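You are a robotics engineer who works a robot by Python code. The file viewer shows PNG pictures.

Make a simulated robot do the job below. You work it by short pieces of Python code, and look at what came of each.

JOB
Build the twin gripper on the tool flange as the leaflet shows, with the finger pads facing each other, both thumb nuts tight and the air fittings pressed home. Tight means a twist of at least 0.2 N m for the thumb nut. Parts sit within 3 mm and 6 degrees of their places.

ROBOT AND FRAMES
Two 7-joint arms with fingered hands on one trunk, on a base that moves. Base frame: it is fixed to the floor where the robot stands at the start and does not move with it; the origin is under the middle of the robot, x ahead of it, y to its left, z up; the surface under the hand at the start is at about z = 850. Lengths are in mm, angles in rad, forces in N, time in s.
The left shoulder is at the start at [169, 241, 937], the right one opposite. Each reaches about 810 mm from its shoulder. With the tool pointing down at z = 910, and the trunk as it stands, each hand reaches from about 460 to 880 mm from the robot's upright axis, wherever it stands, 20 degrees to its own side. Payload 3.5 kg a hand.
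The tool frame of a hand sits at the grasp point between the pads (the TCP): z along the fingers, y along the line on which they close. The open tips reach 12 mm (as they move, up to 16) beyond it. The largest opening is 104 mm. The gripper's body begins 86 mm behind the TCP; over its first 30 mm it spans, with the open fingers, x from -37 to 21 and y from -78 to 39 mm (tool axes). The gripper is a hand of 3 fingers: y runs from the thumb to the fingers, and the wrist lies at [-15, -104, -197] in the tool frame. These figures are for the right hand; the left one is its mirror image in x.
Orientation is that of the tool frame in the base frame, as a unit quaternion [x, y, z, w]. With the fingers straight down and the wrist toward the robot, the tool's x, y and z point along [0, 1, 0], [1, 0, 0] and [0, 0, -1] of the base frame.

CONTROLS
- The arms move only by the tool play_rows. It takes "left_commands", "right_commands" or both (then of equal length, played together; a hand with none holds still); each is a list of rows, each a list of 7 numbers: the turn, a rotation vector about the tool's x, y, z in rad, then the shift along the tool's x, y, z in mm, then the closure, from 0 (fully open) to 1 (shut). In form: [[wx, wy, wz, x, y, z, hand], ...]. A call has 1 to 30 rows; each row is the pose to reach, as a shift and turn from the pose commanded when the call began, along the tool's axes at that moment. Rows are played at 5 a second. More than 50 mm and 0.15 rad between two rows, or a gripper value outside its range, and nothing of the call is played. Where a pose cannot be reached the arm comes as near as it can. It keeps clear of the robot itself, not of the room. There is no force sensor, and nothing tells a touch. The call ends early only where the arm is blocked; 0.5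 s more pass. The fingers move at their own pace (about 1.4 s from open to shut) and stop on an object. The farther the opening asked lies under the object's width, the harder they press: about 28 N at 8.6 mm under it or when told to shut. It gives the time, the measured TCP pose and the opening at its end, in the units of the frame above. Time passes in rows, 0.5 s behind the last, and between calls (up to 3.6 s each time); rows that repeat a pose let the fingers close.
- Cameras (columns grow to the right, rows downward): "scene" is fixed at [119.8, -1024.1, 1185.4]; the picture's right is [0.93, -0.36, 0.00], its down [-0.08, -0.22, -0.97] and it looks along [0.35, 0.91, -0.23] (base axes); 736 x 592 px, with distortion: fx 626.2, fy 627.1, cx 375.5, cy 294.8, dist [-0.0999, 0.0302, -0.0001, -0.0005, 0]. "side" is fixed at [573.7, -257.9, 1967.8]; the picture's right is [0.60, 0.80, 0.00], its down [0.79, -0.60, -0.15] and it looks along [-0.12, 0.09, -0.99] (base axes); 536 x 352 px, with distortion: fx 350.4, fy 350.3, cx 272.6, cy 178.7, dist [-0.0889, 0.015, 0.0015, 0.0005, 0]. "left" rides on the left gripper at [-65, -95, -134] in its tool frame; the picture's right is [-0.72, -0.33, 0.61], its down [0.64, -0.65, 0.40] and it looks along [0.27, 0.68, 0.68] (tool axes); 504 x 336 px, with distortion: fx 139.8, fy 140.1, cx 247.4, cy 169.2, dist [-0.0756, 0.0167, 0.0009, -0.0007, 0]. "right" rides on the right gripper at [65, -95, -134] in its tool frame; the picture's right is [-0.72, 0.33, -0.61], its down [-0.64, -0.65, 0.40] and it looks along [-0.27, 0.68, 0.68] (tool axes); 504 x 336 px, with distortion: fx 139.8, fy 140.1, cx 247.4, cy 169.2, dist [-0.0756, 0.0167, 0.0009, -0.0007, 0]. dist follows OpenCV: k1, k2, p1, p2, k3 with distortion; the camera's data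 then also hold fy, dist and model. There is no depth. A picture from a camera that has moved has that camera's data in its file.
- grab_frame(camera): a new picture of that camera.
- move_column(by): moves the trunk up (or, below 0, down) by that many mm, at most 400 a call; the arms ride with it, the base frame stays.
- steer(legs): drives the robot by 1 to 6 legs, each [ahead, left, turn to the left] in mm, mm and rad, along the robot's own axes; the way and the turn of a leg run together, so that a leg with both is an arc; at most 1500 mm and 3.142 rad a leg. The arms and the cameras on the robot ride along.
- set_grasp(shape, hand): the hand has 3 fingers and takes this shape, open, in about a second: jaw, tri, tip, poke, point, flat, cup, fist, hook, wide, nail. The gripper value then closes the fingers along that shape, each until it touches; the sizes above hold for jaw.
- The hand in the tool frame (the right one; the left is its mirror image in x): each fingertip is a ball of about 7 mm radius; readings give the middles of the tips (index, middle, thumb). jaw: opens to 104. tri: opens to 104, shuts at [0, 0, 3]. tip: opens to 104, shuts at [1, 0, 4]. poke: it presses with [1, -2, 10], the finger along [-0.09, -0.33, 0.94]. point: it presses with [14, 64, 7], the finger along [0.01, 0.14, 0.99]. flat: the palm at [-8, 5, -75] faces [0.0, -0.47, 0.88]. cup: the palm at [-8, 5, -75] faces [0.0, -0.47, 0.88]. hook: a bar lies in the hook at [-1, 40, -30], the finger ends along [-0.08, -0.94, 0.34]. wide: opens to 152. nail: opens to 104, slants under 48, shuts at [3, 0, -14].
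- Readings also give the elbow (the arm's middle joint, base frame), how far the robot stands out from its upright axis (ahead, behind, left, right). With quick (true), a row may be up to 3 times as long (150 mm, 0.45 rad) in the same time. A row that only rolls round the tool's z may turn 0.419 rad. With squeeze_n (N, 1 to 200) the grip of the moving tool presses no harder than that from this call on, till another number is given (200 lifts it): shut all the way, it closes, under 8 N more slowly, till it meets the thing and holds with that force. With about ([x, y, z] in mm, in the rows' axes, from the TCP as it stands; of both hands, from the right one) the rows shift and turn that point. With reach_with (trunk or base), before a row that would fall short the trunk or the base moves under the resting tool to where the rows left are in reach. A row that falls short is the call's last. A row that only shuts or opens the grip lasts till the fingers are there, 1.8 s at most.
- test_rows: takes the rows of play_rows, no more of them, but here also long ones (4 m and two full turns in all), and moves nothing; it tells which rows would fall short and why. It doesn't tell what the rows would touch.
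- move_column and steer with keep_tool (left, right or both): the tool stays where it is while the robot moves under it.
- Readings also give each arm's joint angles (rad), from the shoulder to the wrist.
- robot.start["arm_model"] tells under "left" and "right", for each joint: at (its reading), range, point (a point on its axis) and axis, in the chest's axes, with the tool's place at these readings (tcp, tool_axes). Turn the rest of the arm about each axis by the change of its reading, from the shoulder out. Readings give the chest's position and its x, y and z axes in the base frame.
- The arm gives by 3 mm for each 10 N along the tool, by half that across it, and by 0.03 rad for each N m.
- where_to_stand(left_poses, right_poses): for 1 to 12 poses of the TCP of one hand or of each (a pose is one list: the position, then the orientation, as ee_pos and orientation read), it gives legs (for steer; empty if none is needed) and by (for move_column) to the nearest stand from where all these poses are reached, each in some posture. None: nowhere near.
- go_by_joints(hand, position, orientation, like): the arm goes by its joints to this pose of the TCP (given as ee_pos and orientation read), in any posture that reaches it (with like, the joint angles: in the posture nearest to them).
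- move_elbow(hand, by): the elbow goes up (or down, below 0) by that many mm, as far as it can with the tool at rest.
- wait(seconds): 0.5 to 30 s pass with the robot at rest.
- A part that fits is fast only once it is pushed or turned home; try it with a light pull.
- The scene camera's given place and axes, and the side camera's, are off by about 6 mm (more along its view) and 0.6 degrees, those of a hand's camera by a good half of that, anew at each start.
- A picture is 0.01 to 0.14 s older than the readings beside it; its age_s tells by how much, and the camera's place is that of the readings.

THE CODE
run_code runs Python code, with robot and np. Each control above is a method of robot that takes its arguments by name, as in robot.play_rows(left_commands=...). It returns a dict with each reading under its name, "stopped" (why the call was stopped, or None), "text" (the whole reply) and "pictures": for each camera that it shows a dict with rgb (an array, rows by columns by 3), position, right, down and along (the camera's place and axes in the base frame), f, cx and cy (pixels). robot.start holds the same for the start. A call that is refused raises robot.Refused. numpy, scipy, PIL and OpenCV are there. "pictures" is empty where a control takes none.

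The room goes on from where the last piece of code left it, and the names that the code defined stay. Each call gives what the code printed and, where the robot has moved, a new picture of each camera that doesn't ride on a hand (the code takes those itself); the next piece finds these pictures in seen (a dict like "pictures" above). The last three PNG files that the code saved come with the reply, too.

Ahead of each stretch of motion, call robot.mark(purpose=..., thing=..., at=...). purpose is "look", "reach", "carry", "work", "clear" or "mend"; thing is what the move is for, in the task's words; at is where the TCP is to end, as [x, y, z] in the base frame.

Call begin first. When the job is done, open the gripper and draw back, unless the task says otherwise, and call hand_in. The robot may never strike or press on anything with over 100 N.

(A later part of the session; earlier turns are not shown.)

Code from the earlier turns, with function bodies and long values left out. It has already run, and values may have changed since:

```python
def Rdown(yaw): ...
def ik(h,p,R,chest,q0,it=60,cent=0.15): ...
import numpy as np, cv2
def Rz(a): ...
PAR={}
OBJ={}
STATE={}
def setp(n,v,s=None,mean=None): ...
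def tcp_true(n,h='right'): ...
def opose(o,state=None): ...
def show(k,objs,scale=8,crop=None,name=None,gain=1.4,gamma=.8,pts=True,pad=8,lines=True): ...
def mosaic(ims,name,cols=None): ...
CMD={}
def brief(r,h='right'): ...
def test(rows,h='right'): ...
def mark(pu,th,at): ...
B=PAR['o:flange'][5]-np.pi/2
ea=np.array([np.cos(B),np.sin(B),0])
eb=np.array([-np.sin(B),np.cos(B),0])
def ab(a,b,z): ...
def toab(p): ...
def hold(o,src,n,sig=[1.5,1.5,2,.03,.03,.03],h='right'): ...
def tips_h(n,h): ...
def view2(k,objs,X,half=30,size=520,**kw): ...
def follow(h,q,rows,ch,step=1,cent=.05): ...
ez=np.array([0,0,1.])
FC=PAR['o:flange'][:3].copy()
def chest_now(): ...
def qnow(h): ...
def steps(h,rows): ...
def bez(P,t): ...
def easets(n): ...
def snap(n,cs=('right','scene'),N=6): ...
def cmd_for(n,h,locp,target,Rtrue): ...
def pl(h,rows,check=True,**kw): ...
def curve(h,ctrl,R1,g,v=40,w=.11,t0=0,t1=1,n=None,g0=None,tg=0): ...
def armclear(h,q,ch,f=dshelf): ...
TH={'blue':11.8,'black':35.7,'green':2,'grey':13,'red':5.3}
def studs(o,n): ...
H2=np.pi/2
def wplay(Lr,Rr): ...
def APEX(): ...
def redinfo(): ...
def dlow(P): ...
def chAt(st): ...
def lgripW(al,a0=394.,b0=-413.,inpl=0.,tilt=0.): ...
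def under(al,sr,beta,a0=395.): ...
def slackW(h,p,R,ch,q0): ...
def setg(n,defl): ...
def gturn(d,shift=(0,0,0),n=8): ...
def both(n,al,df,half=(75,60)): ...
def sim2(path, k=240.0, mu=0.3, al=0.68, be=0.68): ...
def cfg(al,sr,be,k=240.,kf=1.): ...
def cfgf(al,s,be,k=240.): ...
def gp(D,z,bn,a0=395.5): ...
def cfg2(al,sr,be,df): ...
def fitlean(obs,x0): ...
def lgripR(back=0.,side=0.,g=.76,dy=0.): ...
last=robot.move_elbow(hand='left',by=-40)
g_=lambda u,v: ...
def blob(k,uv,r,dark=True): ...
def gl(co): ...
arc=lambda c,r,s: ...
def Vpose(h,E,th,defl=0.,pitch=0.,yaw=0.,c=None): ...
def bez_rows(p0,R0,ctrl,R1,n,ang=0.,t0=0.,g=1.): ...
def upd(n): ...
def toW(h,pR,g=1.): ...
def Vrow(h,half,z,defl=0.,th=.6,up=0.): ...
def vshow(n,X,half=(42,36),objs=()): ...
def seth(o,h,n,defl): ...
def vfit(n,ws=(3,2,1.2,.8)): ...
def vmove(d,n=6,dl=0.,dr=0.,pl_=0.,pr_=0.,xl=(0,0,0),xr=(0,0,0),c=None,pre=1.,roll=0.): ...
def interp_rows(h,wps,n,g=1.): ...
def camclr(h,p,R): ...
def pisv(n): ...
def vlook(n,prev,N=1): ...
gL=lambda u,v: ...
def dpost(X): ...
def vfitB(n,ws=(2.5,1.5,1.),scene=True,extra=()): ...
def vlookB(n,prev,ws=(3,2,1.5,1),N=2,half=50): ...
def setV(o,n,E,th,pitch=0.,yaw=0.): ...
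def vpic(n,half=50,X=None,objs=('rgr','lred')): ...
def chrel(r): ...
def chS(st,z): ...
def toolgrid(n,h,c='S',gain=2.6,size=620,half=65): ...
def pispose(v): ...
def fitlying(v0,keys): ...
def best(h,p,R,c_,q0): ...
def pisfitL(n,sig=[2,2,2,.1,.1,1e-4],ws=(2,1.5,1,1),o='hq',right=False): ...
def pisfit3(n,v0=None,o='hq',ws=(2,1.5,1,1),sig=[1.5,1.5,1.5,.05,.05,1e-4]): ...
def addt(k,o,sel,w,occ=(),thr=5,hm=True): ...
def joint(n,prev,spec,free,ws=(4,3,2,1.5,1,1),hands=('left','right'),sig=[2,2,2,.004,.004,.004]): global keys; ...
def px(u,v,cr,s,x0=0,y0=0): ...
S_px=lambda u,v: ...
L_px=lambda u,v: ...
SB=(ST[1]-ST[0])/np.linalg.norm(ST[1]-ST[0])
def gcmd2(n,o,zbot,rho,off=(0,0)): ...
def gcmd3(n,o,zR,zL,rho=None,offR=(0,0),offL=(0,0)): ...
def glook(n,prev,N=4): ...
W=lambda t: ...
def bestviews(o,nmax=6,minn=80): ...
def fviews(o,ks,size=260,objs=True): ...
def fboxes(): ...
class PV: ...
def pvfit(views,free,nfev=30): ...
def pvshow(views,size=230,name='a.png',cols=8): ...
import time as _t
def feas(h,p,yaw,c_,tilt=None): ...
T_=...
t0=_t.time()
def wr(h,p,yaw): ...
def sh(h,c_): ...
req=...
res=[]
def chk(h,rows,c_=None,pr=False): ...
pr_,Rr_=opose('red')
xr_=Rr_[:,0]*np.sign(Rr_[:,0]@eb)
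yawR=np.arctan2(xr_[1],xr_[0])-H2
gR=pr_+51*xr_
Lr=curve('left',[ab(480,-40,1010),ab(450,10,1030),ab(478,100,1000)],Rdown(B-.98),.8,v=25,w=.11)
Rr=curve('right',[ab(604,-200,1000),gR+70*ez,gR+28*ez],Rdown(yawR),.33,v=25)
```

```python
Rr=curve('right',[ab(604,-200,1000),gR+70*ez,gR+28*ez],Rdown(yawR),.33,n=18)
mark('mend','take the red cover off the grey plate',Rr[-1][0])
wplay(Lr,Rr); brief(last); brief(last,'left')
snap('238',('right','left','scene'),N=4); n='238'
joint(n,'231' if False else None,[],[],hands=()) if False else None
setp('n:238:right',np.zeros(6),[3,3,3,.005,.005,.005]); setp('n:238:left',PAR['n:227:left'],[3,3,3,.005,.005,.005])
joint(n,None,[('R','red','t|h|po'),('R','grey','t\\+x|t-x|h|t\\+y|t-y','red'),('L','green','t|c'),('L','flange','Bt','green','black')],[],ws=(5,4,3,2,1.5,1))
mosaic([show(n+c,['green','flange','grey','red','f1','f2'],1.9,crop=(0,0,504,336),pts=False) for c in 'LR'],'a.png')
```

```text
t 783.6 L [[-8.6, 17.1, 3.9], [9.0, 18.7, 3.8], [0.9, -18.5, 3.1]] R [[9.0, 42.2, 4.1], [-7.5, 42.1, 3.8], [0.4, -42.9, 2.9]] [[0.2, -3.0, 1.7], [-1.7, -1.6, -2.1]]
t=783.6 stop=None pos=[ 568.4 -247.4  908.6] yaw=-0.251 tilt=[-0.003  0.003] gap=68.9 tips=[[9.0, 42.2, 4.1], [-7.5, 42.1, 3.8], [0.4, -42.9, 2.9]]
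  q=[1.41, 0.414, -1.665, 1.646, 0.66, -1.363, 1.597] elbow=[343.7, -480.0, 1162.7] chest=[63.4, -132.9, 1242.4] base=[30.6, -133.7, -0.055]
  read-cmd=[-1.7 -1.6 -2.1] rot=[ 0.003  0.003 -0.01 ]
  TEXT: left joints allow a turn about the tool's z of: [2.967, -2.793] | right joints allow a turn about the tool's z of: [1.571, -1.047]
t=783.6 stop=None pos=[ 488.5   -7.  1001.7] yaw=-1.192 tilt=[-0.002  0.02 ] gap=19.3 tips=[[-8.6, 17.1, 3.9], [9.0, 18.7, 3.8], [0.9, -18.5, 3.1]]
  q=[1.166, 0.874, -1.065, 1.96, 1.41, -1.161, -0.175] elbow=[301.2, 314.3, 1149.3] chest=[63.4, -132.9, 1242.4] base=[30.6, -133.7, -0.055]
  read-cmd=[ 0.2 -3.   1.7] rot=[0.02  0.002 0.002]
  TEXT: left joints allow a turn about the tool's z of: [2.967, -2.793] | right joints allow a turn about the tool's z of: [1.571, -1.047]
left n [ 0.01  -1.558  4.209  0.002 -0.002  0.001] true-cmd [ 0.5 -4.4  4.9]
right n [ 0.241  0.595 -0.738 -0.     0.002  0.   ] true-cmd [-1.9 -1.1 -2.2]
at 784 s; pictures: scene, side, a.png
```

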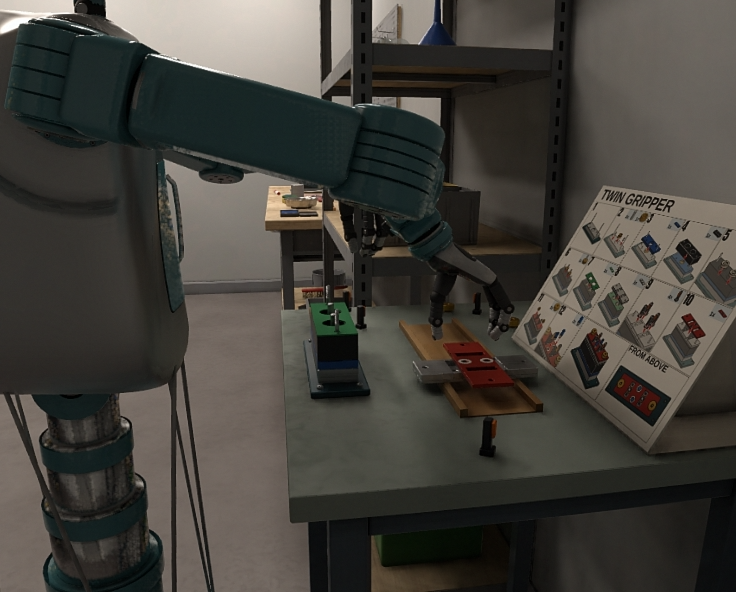

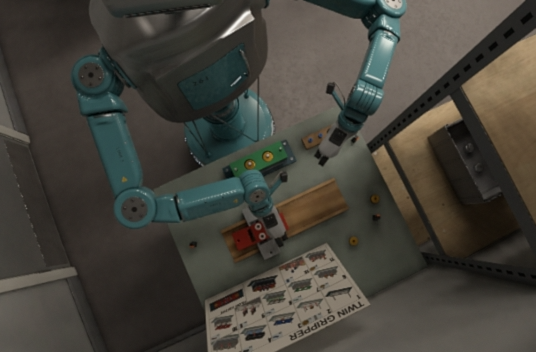

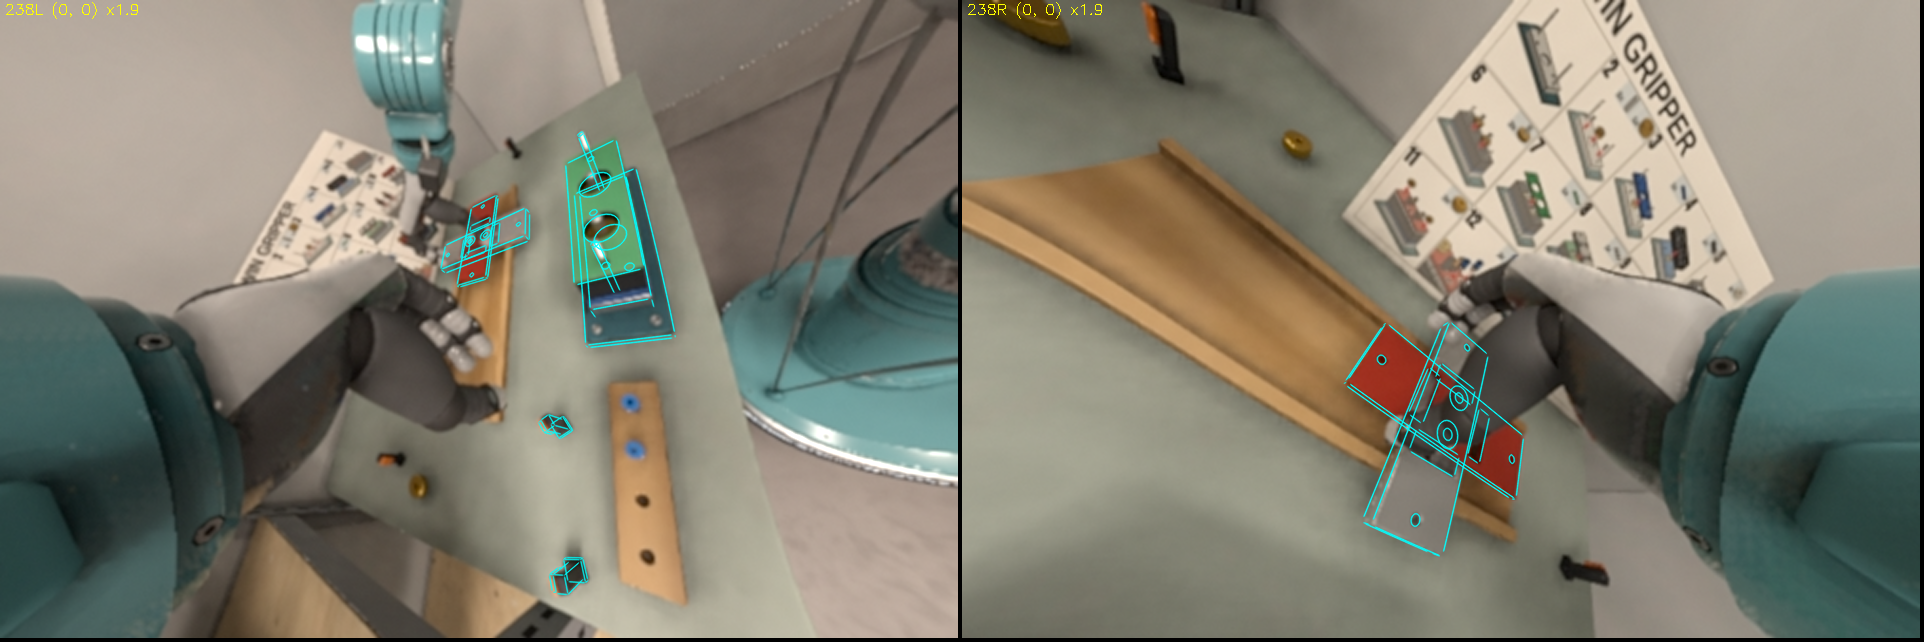

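```python
n='238'
pc,Rc1=cmd_for(n,'right',[0,0,0],gR-3*ez,Rdown(yawR))
eR=pc-(gR-3*ez); dRr=Rc1@Rdown(yawR).T
dest=ab(545,-58,866.9)
def redpath(z_end=3.):
    rows=[]
    for f in easets(16):
        k=np.clip((f-.08)/.92,0,1); ang=(B+H2-yawR)*k; p=bez([gR,gR+40*eb+5*ea,dest+20*ea+10*eb,dest],f); z=879.7+min(1,f*6)*3
        rows.append((np.r_[p[:2],z]+eR,Rz(ang)@Rc1,.52))
    return rows
RP=redpath(); 
for p,R,g in RP[1::2]: print(toab(p-eR).round(),'far end',toab(p-eR-136*R[:,0]).round())
c_=chest_now(); F=follow('right',qnow('right'),RP,c_); print([round(f[2],2) for f in F],F[-1][0].round(2))
print(test([(pc,Rc1,.41)]+RP+[(dest+eR,RP[-1][1],.52)]))
mark('mend','take the red cover off the grey plate',pc)
p0=CMD['right'][0]
pl('right',[(pc+20*ez,Rc1,.38),(pc+10*ez,Rc1,.38),(pc+3*ez,Rc1,.38),(pc,Rc1,.38),(pc,Rc1,.38),(pc,Rc1,.52),(pc,Rc1,.52)],squeeze_n=18)
snap('239',('right','scene'),N=3); n='239'
joint(n,'238',[('R','red','t|h|po'),('R','grey','t\\+x|t-x|h|t\\+y|t-y','red')],[],hands=('right',),ws=(3,2,1.5,1))
pr_,Rr_=opose('red'); print(((tips_h(n,'right')-pr_)@Rr_).round(1))
mosaic([view2(n+c,['red','grey'],gR,half=hh,size=800,pts=False,gain=2) for c,hh in (('R',60),('S',55))],'a.png')
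```

```text
[ 609. -107.  882.] far end [ 612. -243.  882.]
[605. -93. 883.] far end [ 639. -224.  883.]
[597. -80. 883.] far end [ 660. -201.  883.]
[587. -70. 883.] far end [ 676. -172.  883.]
[575. -62. 883.] far end [ 685. -142.  883.]
[563. -57. 883.] far end [ 688. -110.  883.]
[552. -56. 883.] far end [686. -78. 883.]
[545. -58. 883.] far end [681. -57. 883.]
[np.float64(0.67), np.float64(0.66), np.float64(0.72), np.float64(0.78), np.float64(0.8), np.float64(0.81), np.float64(0.82), np.float64(0.82), np.float64(0.83), np.float64(0.83), np.float64(0.83), np.float64(0.82), np.float64(0.82), np.float64(0.81), np.float64(0.79), np.float64(0.78)] [ 1.1   0.38 -1.22  1.4   1.38 -1.02 -0.6 ]
True
t=786.2 stop=None pos=[ 571.2 -246.9  879.6] yaw=-0.243 tilt=[0.007 0.003] gap=51.4 tips=[[8.6, 30.9, 3.9], [-8.5, 32.7, 3.9], [-0.1, -34.3, 3.2]]
  q=[1.354, 0.393, -1.686, 1.59, 0.597, -1.311, 1.606] elbow=[339.1, -478.1, 1144.1] chest=[63.5, -133.0, 1242.4] base=[30.6, -133.7, -0.055]
  read-cmd=[-0.8 -2.2 -2.3] rot=[ 0.007 -0.003 -0.012]
  TEXT: right joints allow a turn about the tool's z of: [1.396, -1.047]
right n [-0.239  0.745 -0.71  -0.001  0.002 -0.002] true-cmd [-1.5 -1.3 -2.7]
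[[ 59.4 -31.4  -7.3]
 [ 42.3 -33.1  -7.3]
 [ 51.   33.9  -6.9]]
at 786 s; pictures: scene, side, a.png
```

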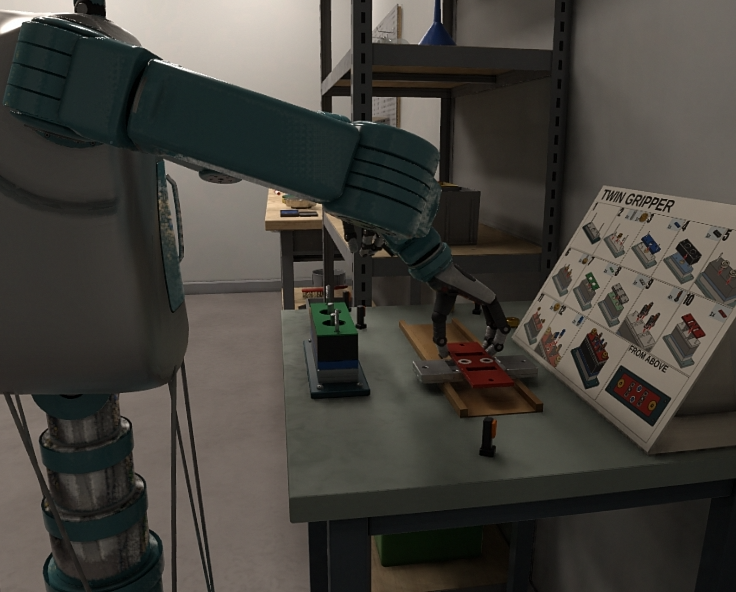

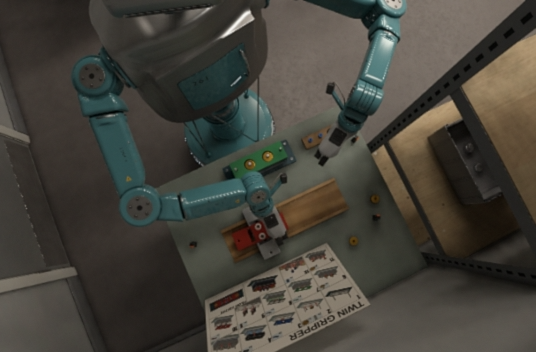

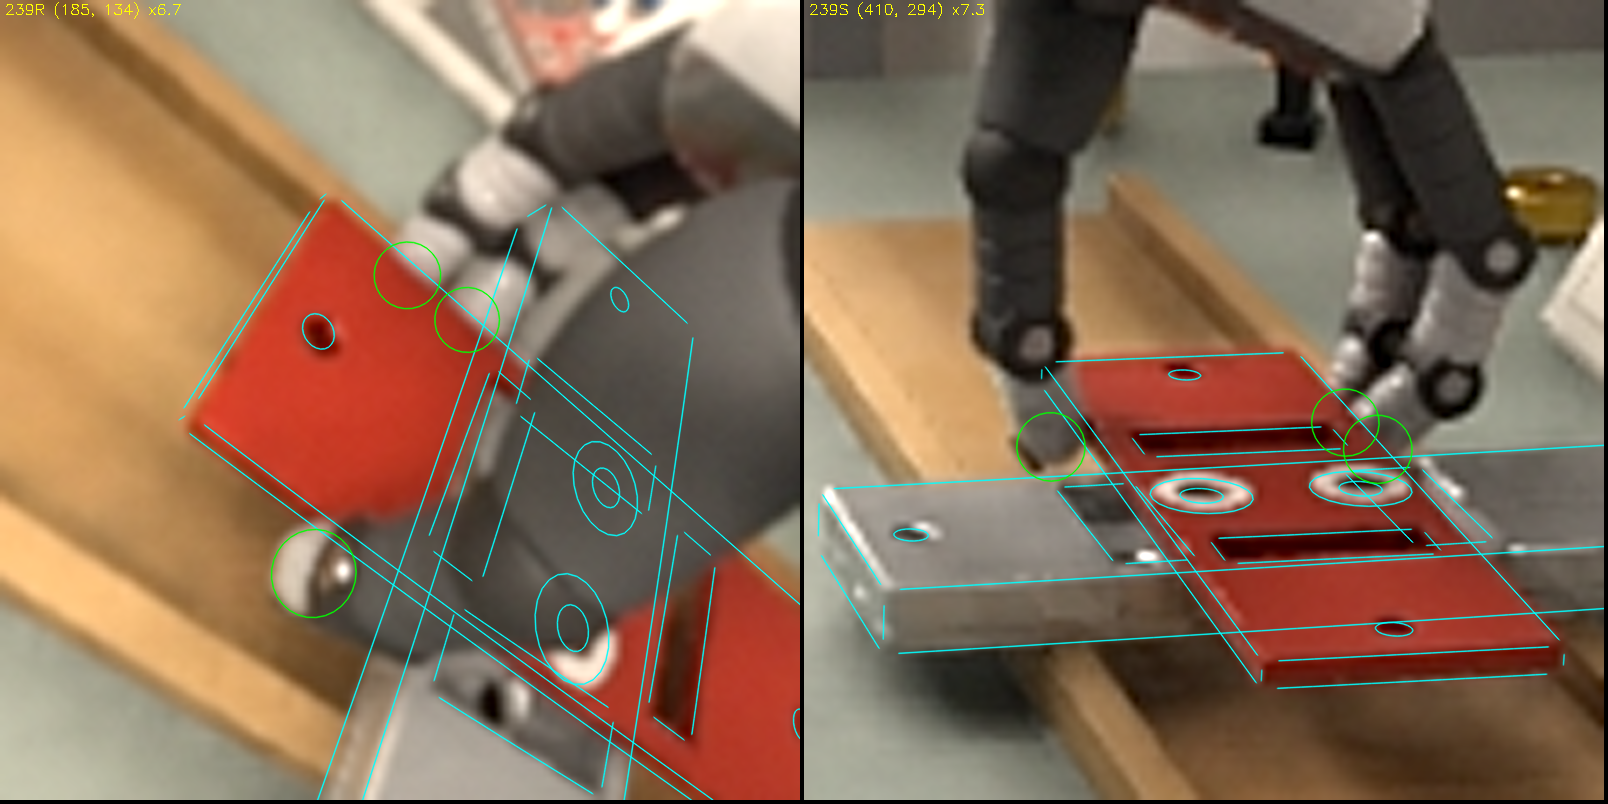

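```python
hold('hred','red','239')
mark('mend','put the red cover back on the rack',dest)
pl('right',RP)
snap('240',('right','left','scene'),N=2); n='240'
setp('n:240:right',PAR['n:239:right']); setp('n:240:left',PAR['n:238:left'])
mosaic([view2(n+c,['hred','grey'],ab(590,-70,875),half=hh,size=620,pts=False,gain=2) for c,hh in (('R',80),('S',70),('L',40))],'a.png')
```

```text
hred [50.906 -0.194  3.63  -0.004 -0.002 -3.137]
t=789.9 stop=None pos=[ 520.6 -171.5  883.7] yaw=1.348 tilt=[-0.001  0.012] gap=51.0 tips=[[8.6, 30.9, 3.9], [-8.0, 32.1, 3.5], [0.1, -34.4, 2.5]]
  q=[1.461, 0.408, -1.798, 1.401, 1.798, -0.646, -0.592] elbow=[346.1, -482.5, 1175.5] chest=[63.4, -132.9, 1244.1] base=[30.6, -133.7, -0.055]
  read-cmd=[-1.5  0.  -1.2] rot=[ 0.007  0.004 -0.019]
  TEXT: right joints allow a turn about the tool's z of: [0.175, -1.047]
at 790 s; pictures: scene, side, a.png
```

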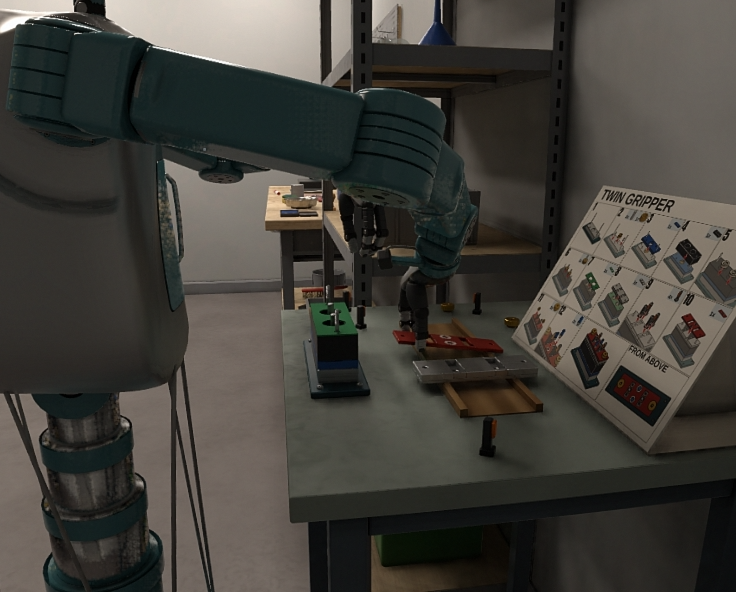

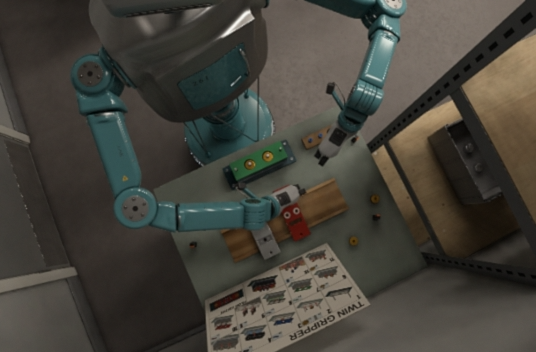

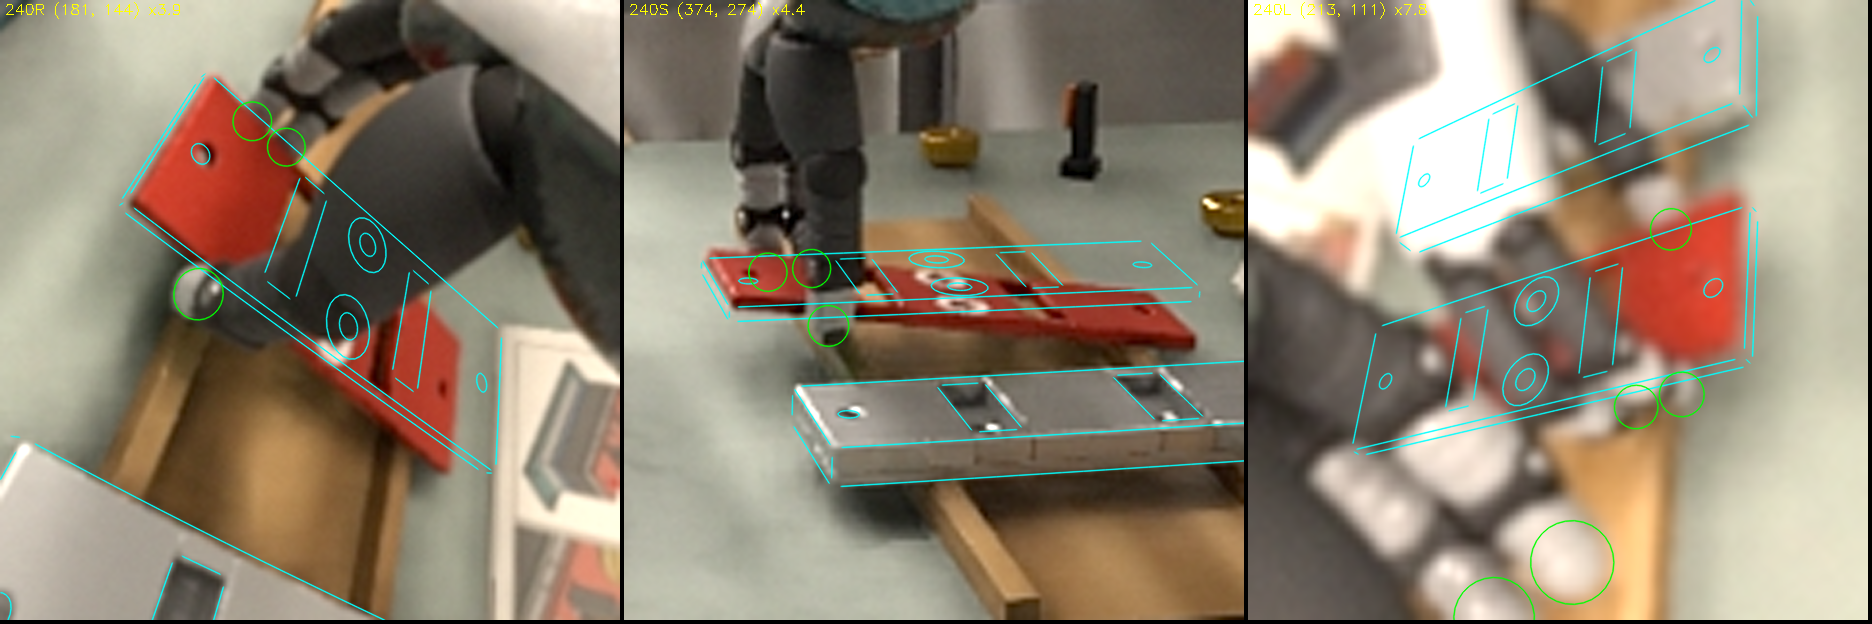

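```python
p0,R0=CMD['right']; pd=p0-15*ez
pl('right',[(p0-3*ez,R0,.52),(p0-8*ez,R0,.52),(p0-13*ez,R0,.52),(pd,R0,.52),(pd,R0,.36)])
pg_,Rg_=opose('grey'); yawG=PAR['o:grey'][5]+H2
hovG=pg_+26*ez+eR
rows=curve('right',[pd+55*ez,(pd+hovG)/2*[1,1,0]+[0,0,925],hovG+15*ez,hovG],dRr@Rdown(yawG),.33,v=22)
mark('reach','grey guide plate',hovG)
pl('right',rows)
snap('241',('right','left','scene'),N=4); n='241'
setp('o:red',np.r_[ab(596,-58,869.85),0,0,B+np.pi],[5,5,1e-4,1e-4,1e-4,.05])
setp('n:241:left',PAR['n:238:left'])
joint(n,'239',[('R','grey','t\\+x|t-x|h|t\\+y|t-y|sA|sB'),('R','red','t|h|po'),('S','red','t|po|sA|sB')],['red'],hands=('right',),ws=(5,4,3,2,1.5,1)); print(toab(PAR['o:red'][:3]),PAR['o:red'][5]-B)
mosaic([view2(n+c,['red','grey'],ab(600,-130,875),half=hh,size=900,pts=False,gain=1.6) for c,hh in (('R',110),('S',80))],'a.png')
```

```text
t=791.9 stop=None pos=[ 522.3 -172.7  872.2] yaw=1.346 tilt=[0.008 0.017] gap=66.5 tips=[[9.3, 39.9, 3.7], [-8.4, 42.6, 2.8], [0.2, -42.0, 2.7]]
  q=[1.429, 0.403, -1.791, 1.377, 1.791, -0.63, -0.616] elbow=[345.4, -477.7, 1164.1] chest=[62.6, -132.2, 1243.4] base=[30.6, -133.7, -0.055]
  read-cmd=[ 0.2 -1.2  2.3] rot=[ 0.013 -0.004 -0.021]
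  TEXT: right joints allow a turn about the tool's z of: [0.175, -1.047]
t=794.1 stop=None pos=[ 555.2 -291.9  902.4] yaw=1.358 tilt=[0.    0.004] gap=68.8 tips=[[8.7, 41.4, 3.5], [-9.0, 41.4, 3.4], [-0.1, -42.3, 3.0]]
  q=[1.443, 0.613, -1.672, 1.281, 2.011, -0.857, -0.991] elbow=[321.5, -538.1, 1180.2] chest=[64.1, -131.5, 1242.1] base=[30.6, -133.7, -0.055]
  read-cmd=[-4.3 -0.1 -3.2] rot=[ 0.008  0.004 -0.018]
  TEXT: right joints allow a turn about the tool's z of: [0.349, -0.873]
right n [-0.031 -0.484  1.285  0.005 -0.005  0.   ] true-cmd [-3.4 -1.2 -1.4]
[597.3 -57.5 869.8] 3.146220546419893
at 794 s; pictures: scene, side, a.png
```

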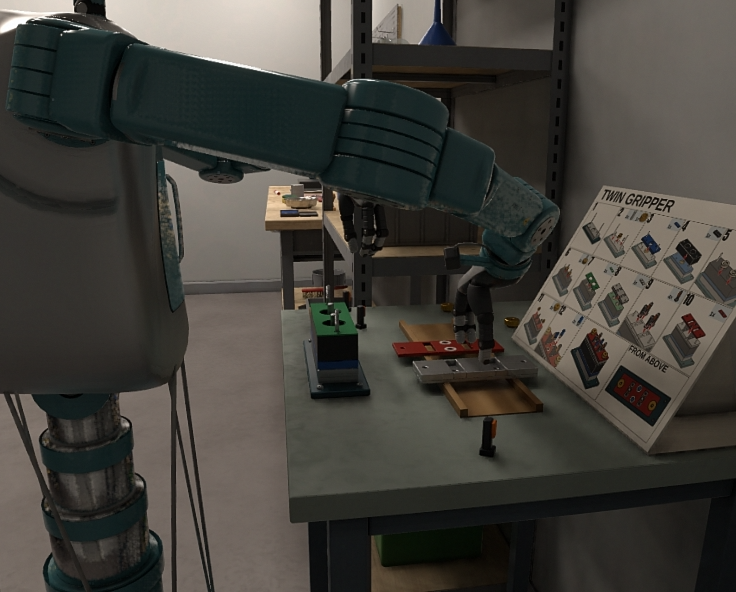

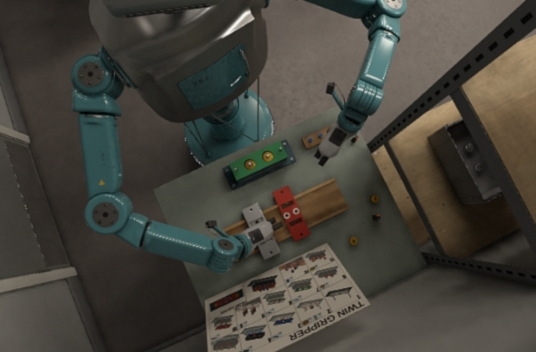

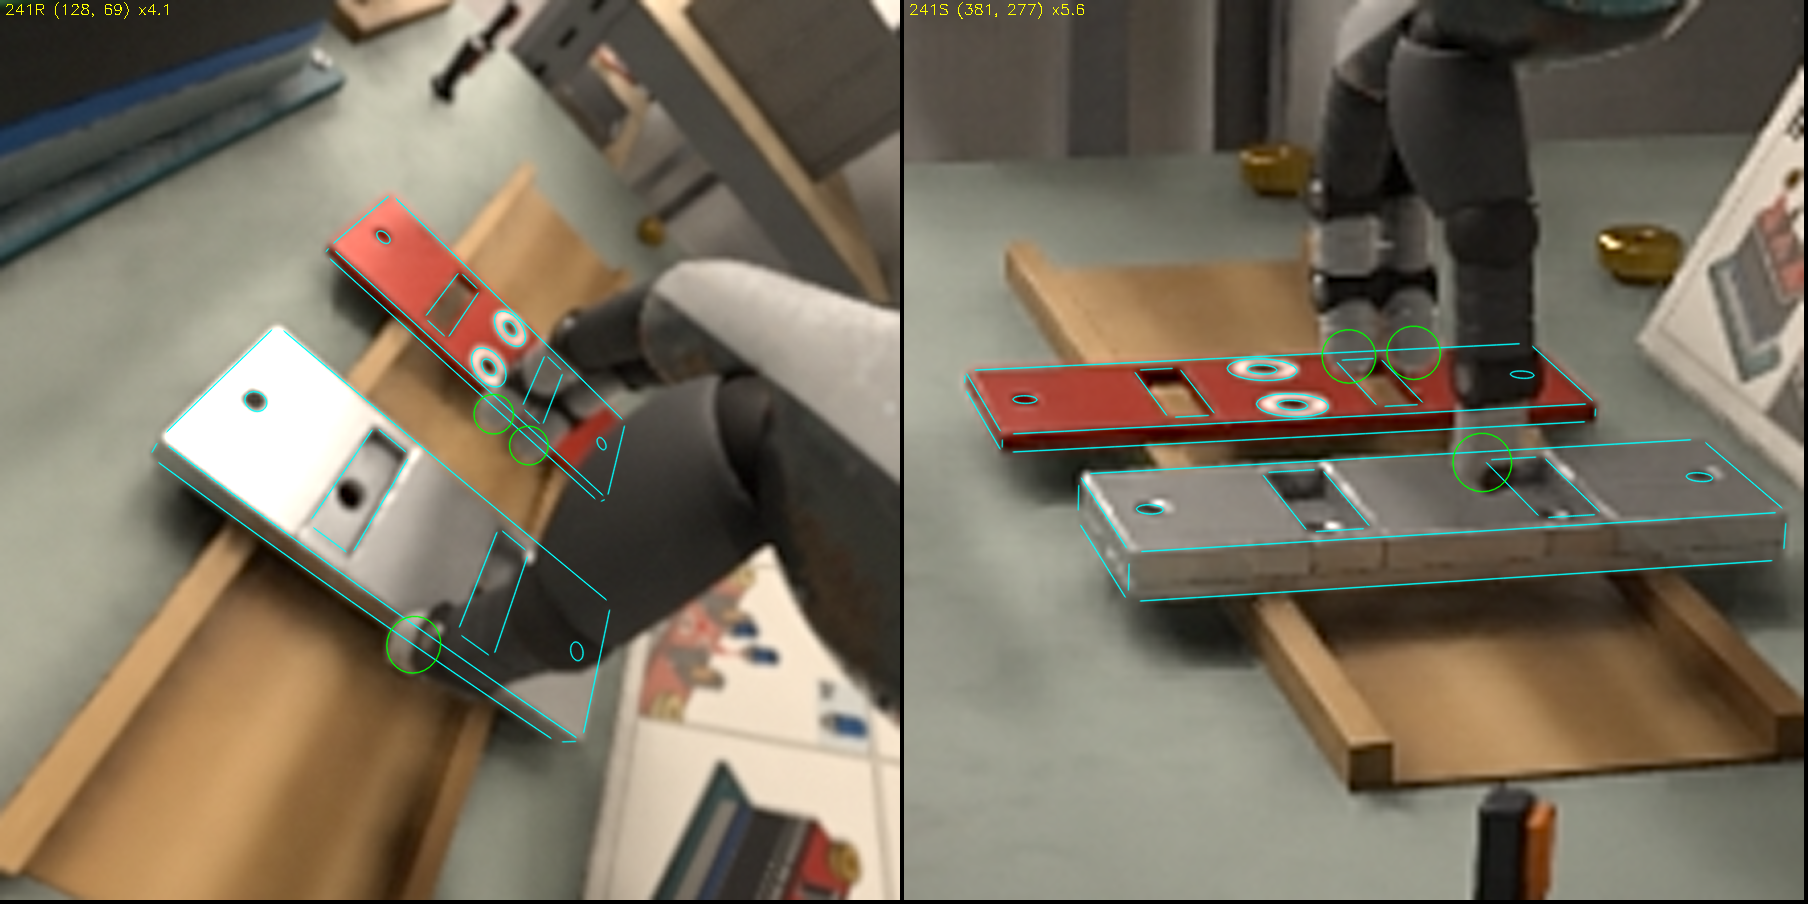

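```python
print(PAR['o:hb'].round(2),PAR['o:hk'].round(2))
n='241'; pg_,Rg_=opose('grey')
pc,Rc1=cmd_for(n,'right',[0,-.8,0],pg_-3.2*ez,Rdown(yawG))
mark('reach','grey guide plate',pc)
pl('right',[(pc+20*ez,Rc1,.36),(pc+9*ez,Rc1,.36),(pc+2*ez,Rc1,.36),(pc,Rc1,.36),(pc,Rc1,.36),(pc,Rc1,.56),(pc,Rc1,.56)],squeeze_n=20)
snap('242',('right',),N=2); n='242'
joint(n,'241',[('R','grey','t\\+x|t-x|h|t\\+y|t-y|sA|sB'),('R','red','t|h|po')],[],hands=('right',),ws=(3,2,1.5,1)); hold('hgy','grey',n)
mark('carry','grey guide plate onto the studs',np.r_[FC[:2],985])
pl('right',[(pc+z*ez,Rc1,.56) for z in (2,7,15,26)])
snap('243',('right','scene'),N=2); n='243'
joint(n,'242',[('R','red','t|h|po'),('R','hgy','t\\+x|t-x|h|t\\+y|t-y|sA|sB'),('S','hgy','t|b|sA|sB')],['hgy'],hands=('right',),ws=(3,2,1.5,1)); print(PAR['o:hgy'].round(3))
mosaic([view2(n+c,['red','hgy'],ab(600,-150,890),half=hh,size=900,pts=False,gain=1.6) for c,hh in (('R',100),('S',80))],'a.png')
```

```text
[-1.9  -0.84  3.24  0.04 -0.03  3.13] [ 0.85 -1.85  6.3  -0.02  0.09  0.01]
t=796.7 stop=None pos=[ 560.8 -292.   874. ] yaw=1.366 tilt=[-0.004 -0.004] gap=48.4 tips=[[7.4, 31.3, 3.7], [-8.6, 31.5, 3.8], [0.3, -35.1, 2.7]]
  q=[1.381, 0.567, -1.656, 1.194, 2.007, -0.852, -1.056] elbow=[319.3, -524.4, 1159.1] chest=[64.0, -131.5, 1242.1] base=[30.6, -133.7, -0.055]
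  read-cmd=[-0.3 -1.  -1.6] rot=[ 0.009  0.004 -0.018]
  TEXT: right joints allow a turn about the tool's z of: [0.349, -0.698]
right n [-2.126  0.52   0.418  0.007 -0.007  0.002] true-cmd [-2.8 -1.2 -1.1]
hgy [-0.573 -0.896  2.988 -0.005  0.004 -0.003]
t=797.9 stop=None pos=[ 560.  -293.2  900.4] yaw=1.365 tilt=[-0.004 -0.004] gap=49.3 tips=[[9.2, 30.2, 3.3], [-8.6, 31.5, 3.8], [0.3, -35.1, 2.7]]
  q=[1.426, 0.595, -1.648, 1.253, 1.991, -0.878, -0.998] elbow=[319.9, -532.0, 1173.4] chest=[64.2, -131.5, 1242.1] base=[30.6, -133.7, -0.055]
  read-cmd=[-1.1 -2.2 -1.2] rot=[ 0.009  0.004 -0.02 ]
  TEXT: right joints allow a turn about the tool's z of: [0.349, -0.698]
right n [-1.588  0.134  0.033  0.008 -0.005 -0.001] true-cmd [-2.9 -2.  -1.3]
[-0.503 -0.836  2.695 -0.003  0.012 -0.007]
at 798 s; pictures: scene, side, a.png
```

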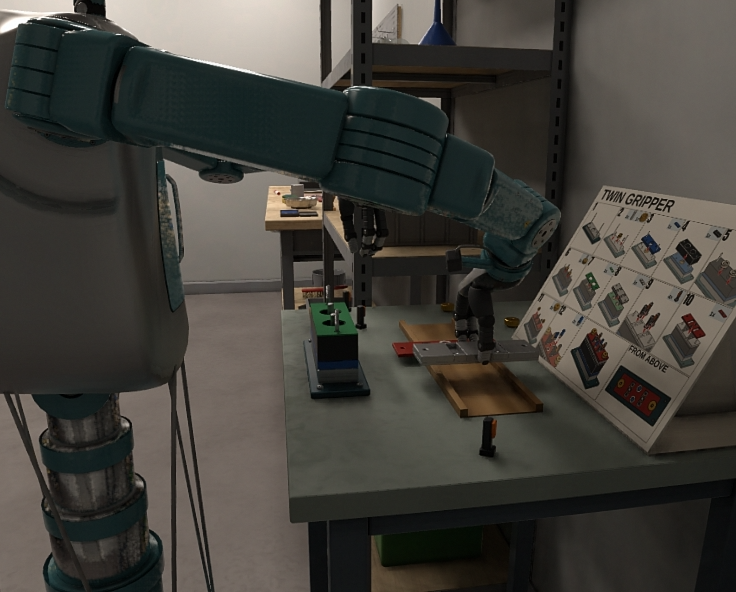

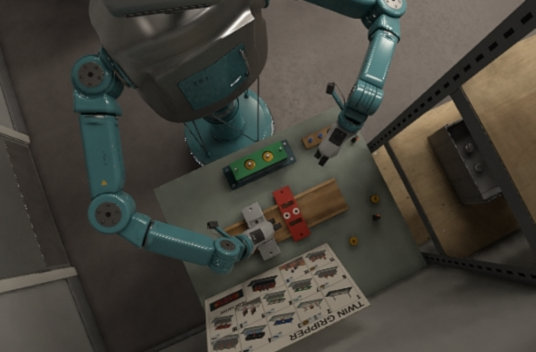

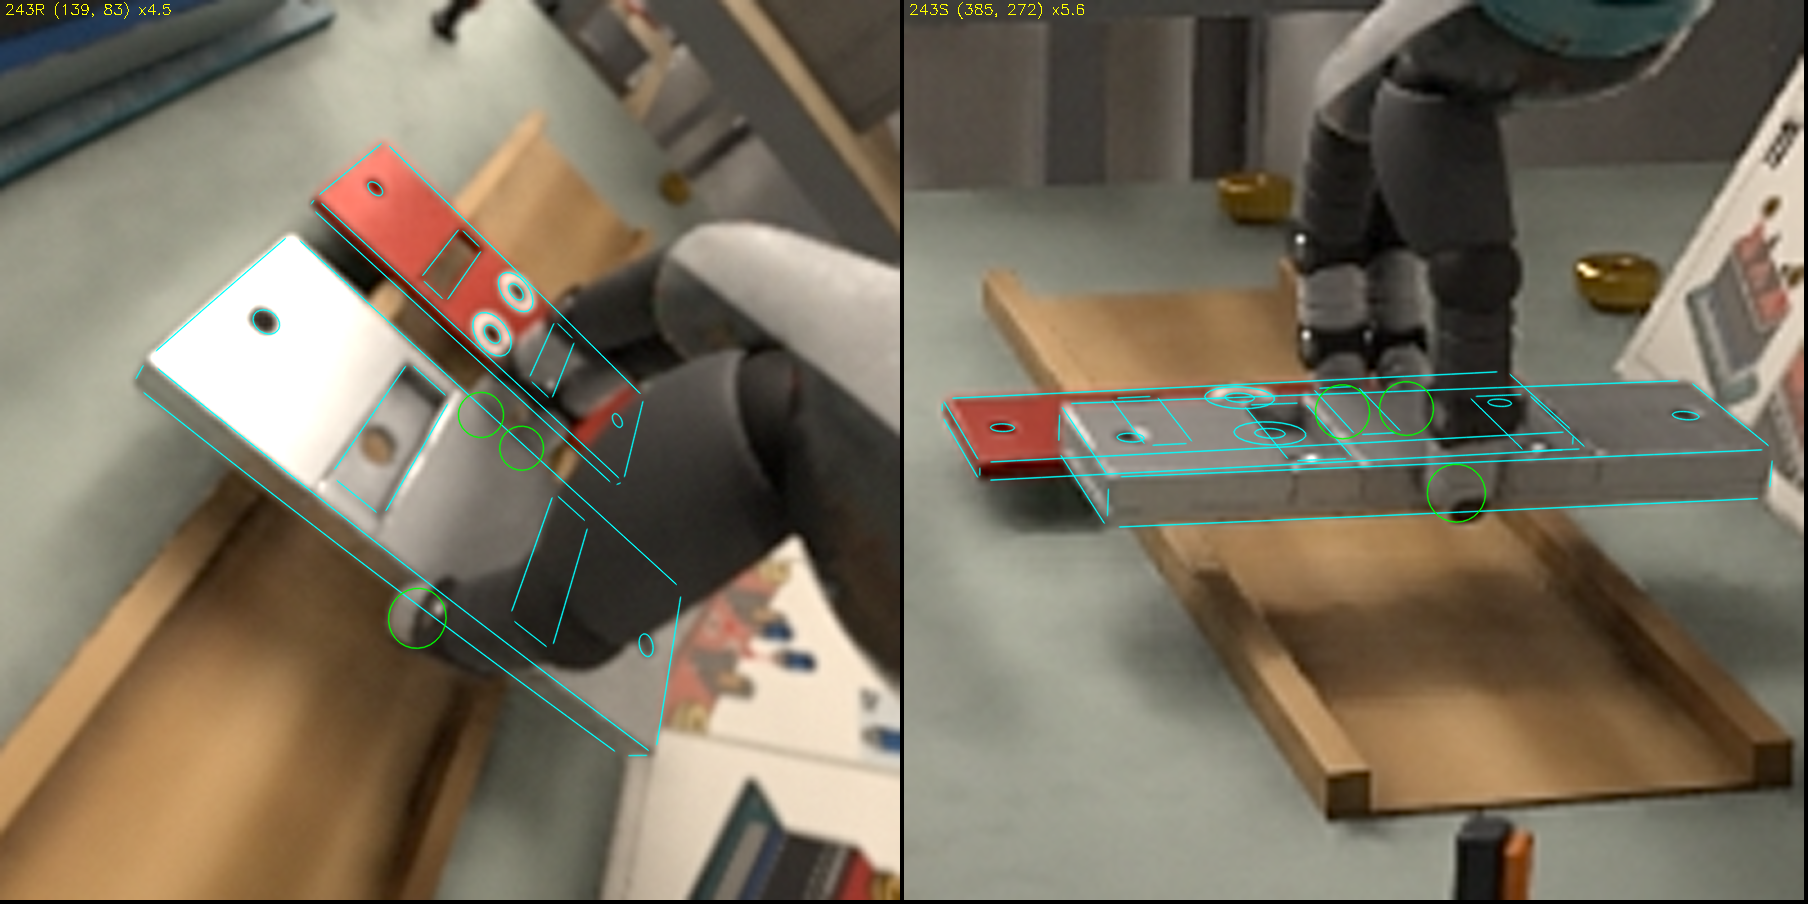

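```python
def pcmd(n,o,zbot,yawtool,off=(0,0),dyaw=0.):
    h=OBJ[o]['held']; tp,tR=tcp_true(n,h); p,R=opose(o,n); t=TH[OBJ[o]['kind']]; cp,cR=STATE[n]['cmds'][h]
    fy=np.arctan2(SB[1],SB[0])+dyaw; Rw=max((Rz(fy),Rz(fy+np.pi)),key=lambda Q:np.trace((Q@R.T@tR).T@Rdown(yawtool))); dR=Rw@R.T
    tgt=np.r_[FC[:2],zbot]+off[0]*ea+off[1]*eb; return cp+(tgt+dR@(tp-(p-R[:,2]*t))-tp),dR@cR
TH.update(grey=12.81,red=5.23,green=1.79)
pc,Rc1=pcmd('243','hgy',974,B); p0=CMD['right'][0]
rows=curve('right',[p0+90*ez,ab(520,-130,1015),pc+20*ez,pc],Rc1,.56,v=24,w=.11,t0=.08,t1=.9); chk('right',rows)
print([toab(r_[0]).round().tolist() for r_ in rows])
mark('carry','grey guide plate onto the studs',pc)
pl('right',rows)
snap('244',('right','left','scene'),N=4); n='244'
setp('n:244:left',PAR['n:238:left']); setp('n:244:right',PAR['n:238:right'])
mosaic([show(n+'R',['hgy','green','flange','red'],2.2,crop=(0,0,400,336),pts=False),view2(n+'S',['hgy','flange'],ab(412,-85,965),half=40,size=740,pts=False)],'a.png')
```

```text
right 19 steps [14.91  0.11] err 0.0 marg 0.27 shelf 329 q [ 1.8   0.18 -1.89  2.24  0.99 -1.66  2.24] elbow [ 450. -328. 1271.]
[[610.0, -165.0, 909.0], [608.0, -164.0, 924.0], [604.0, -162.0, 938.0], [597.0, -160.0, 951.0], [588.0, -156.0, 962.0], [577.0, -152.0, 972.0], [566.0, -147.0, 980.0], [553.0, -142.0, 986.0], [540.0, -136.0, 991.0], [527.0, -131.0, 995.0], [514.0, -125.0, 998.0], [500.0, -120.0, 1000.0], [486.0, -114.0, 1001.0], [472.0, -108.0, 1002.0], [459.0, -102.0, 1001.0], [445.0, -96.0, 1000.0], [432.0, -90.0, 997.0], [419.0, -84.0, 991.0], [416.0, -83.0, 986.0]]
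t=802.0 stop=None pos=[ 388.9 -168.5  984.9] yaw=-0.200 tilt=[-0.017 -0.001] gap=49.3 tips=[[9.2, 30.2, 3.3], [-8.6, 31.5, 3.8], [0.3, -35.1, 2.7]]
  q=[1.686, 0.209, -1.791, 2.234, 0.937, -1.763, 2.178] elbow=[368.5, -423.2, 1237.5] chest=[63.4, -132.0, 1240.9] base=[30.6, -133.7, -0.055]
  read-cmd=[ 0.5  0.9 -0.6] rot=[ 0.008 -0.001 -0.014]
  TEXT: right joints allow a turn about the tool's z of: [1.047, -1.396]
at 802 s; pictures: scene, side, a.png
```

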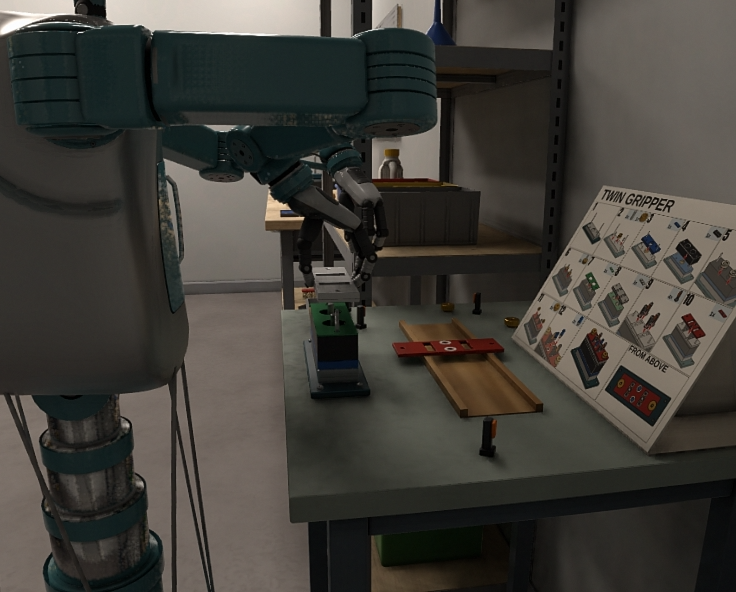

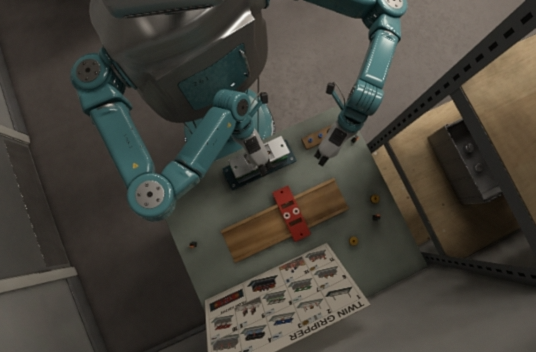

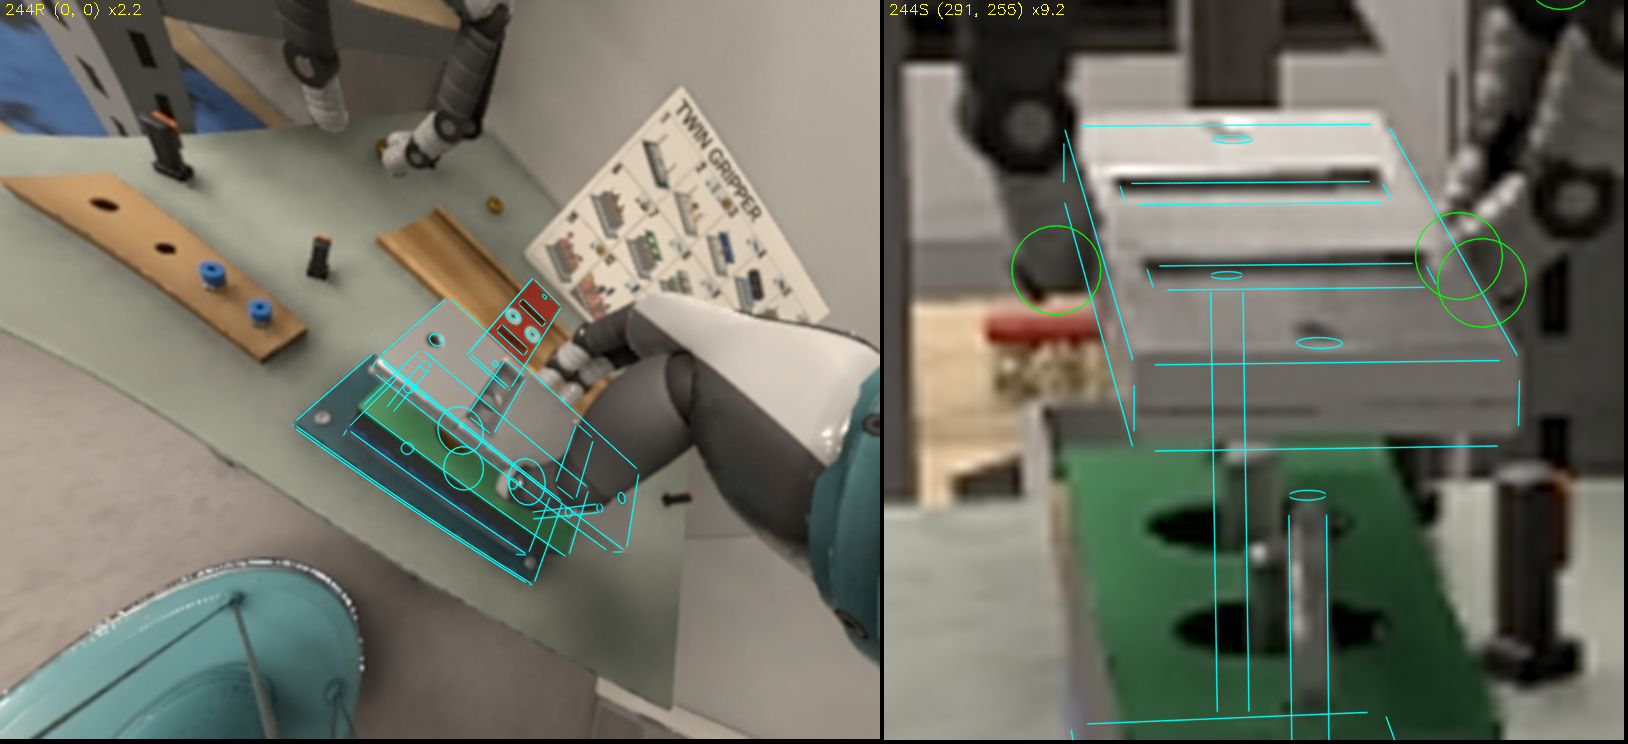

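```python
def pspec(o): return [('R','red','t|h|po',o),('R','flange','Bt|Bb',o,'green','black'),('R','green','t',o),('R','holder','t'),('R',o,'t|h|sA|sB|b'),('L','red','t|h|po'),('L','flange','Bt',o,'green','black'),('L','green','t',o),('L','holder','t'),('L',o,'t|h|sA|sB|b'),('S',o,'t|b|v|h')]
def plook(n,prev,o,new=True,ws=(3,2,1.5,1,1),spec=None,zc=965):
    if new: snap(n,('right','left','scene'),N=4)
    setp('o:'+o,PAR['o:'+o],[1,1,1,.02,.02,.02])
    joint(n,prev,spec or pspec(o),[o],ws=ws); studs(o,n); print(PAR['o:'+o].round(3))
    X=np.r_[FC[:2],zc]
    mosaic([view2(n+'R',[o,'flange'],X,half=(85,75),size=680,pts=False,lines=True),view2(n+'L',[o,'flange'],X,half=(50,66),size=600,pts=False,lines=True),view2(n+'S',[o,'flange'],X,half=(36,34),size=640,pts=False,lines=True)],'a.png')
setp('n:244:left',PAR['n:238:left'],[2,2,2,.004,.004,.004]); setp('n:244:right',PAR['n:238:right'],[3,3,3,.004,.004,.004])
plook('244',None,'hgy',new=False,ws=(4,3,2,1.5,1,1))
```

```text
left n [ 0.279 -1.817  3.08   0.008  0.002  0.003] true-cmd [ 0.9 -4.9  3.6]
right n [ 0.094 -0.614  1.029  0.001  0.004  0.   ] true-cmd [-0.2  0.5  0.9]
 hole-stud [ 1.6  3.3 93.9] hole-stud [-0.2  3.3 95.2] normal [ 0.02  -0.008  1.   ]
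[-0.81  -2.023  3.186  0.001  0.014 -0.   ]
at 802 s; pictures: a.png
```

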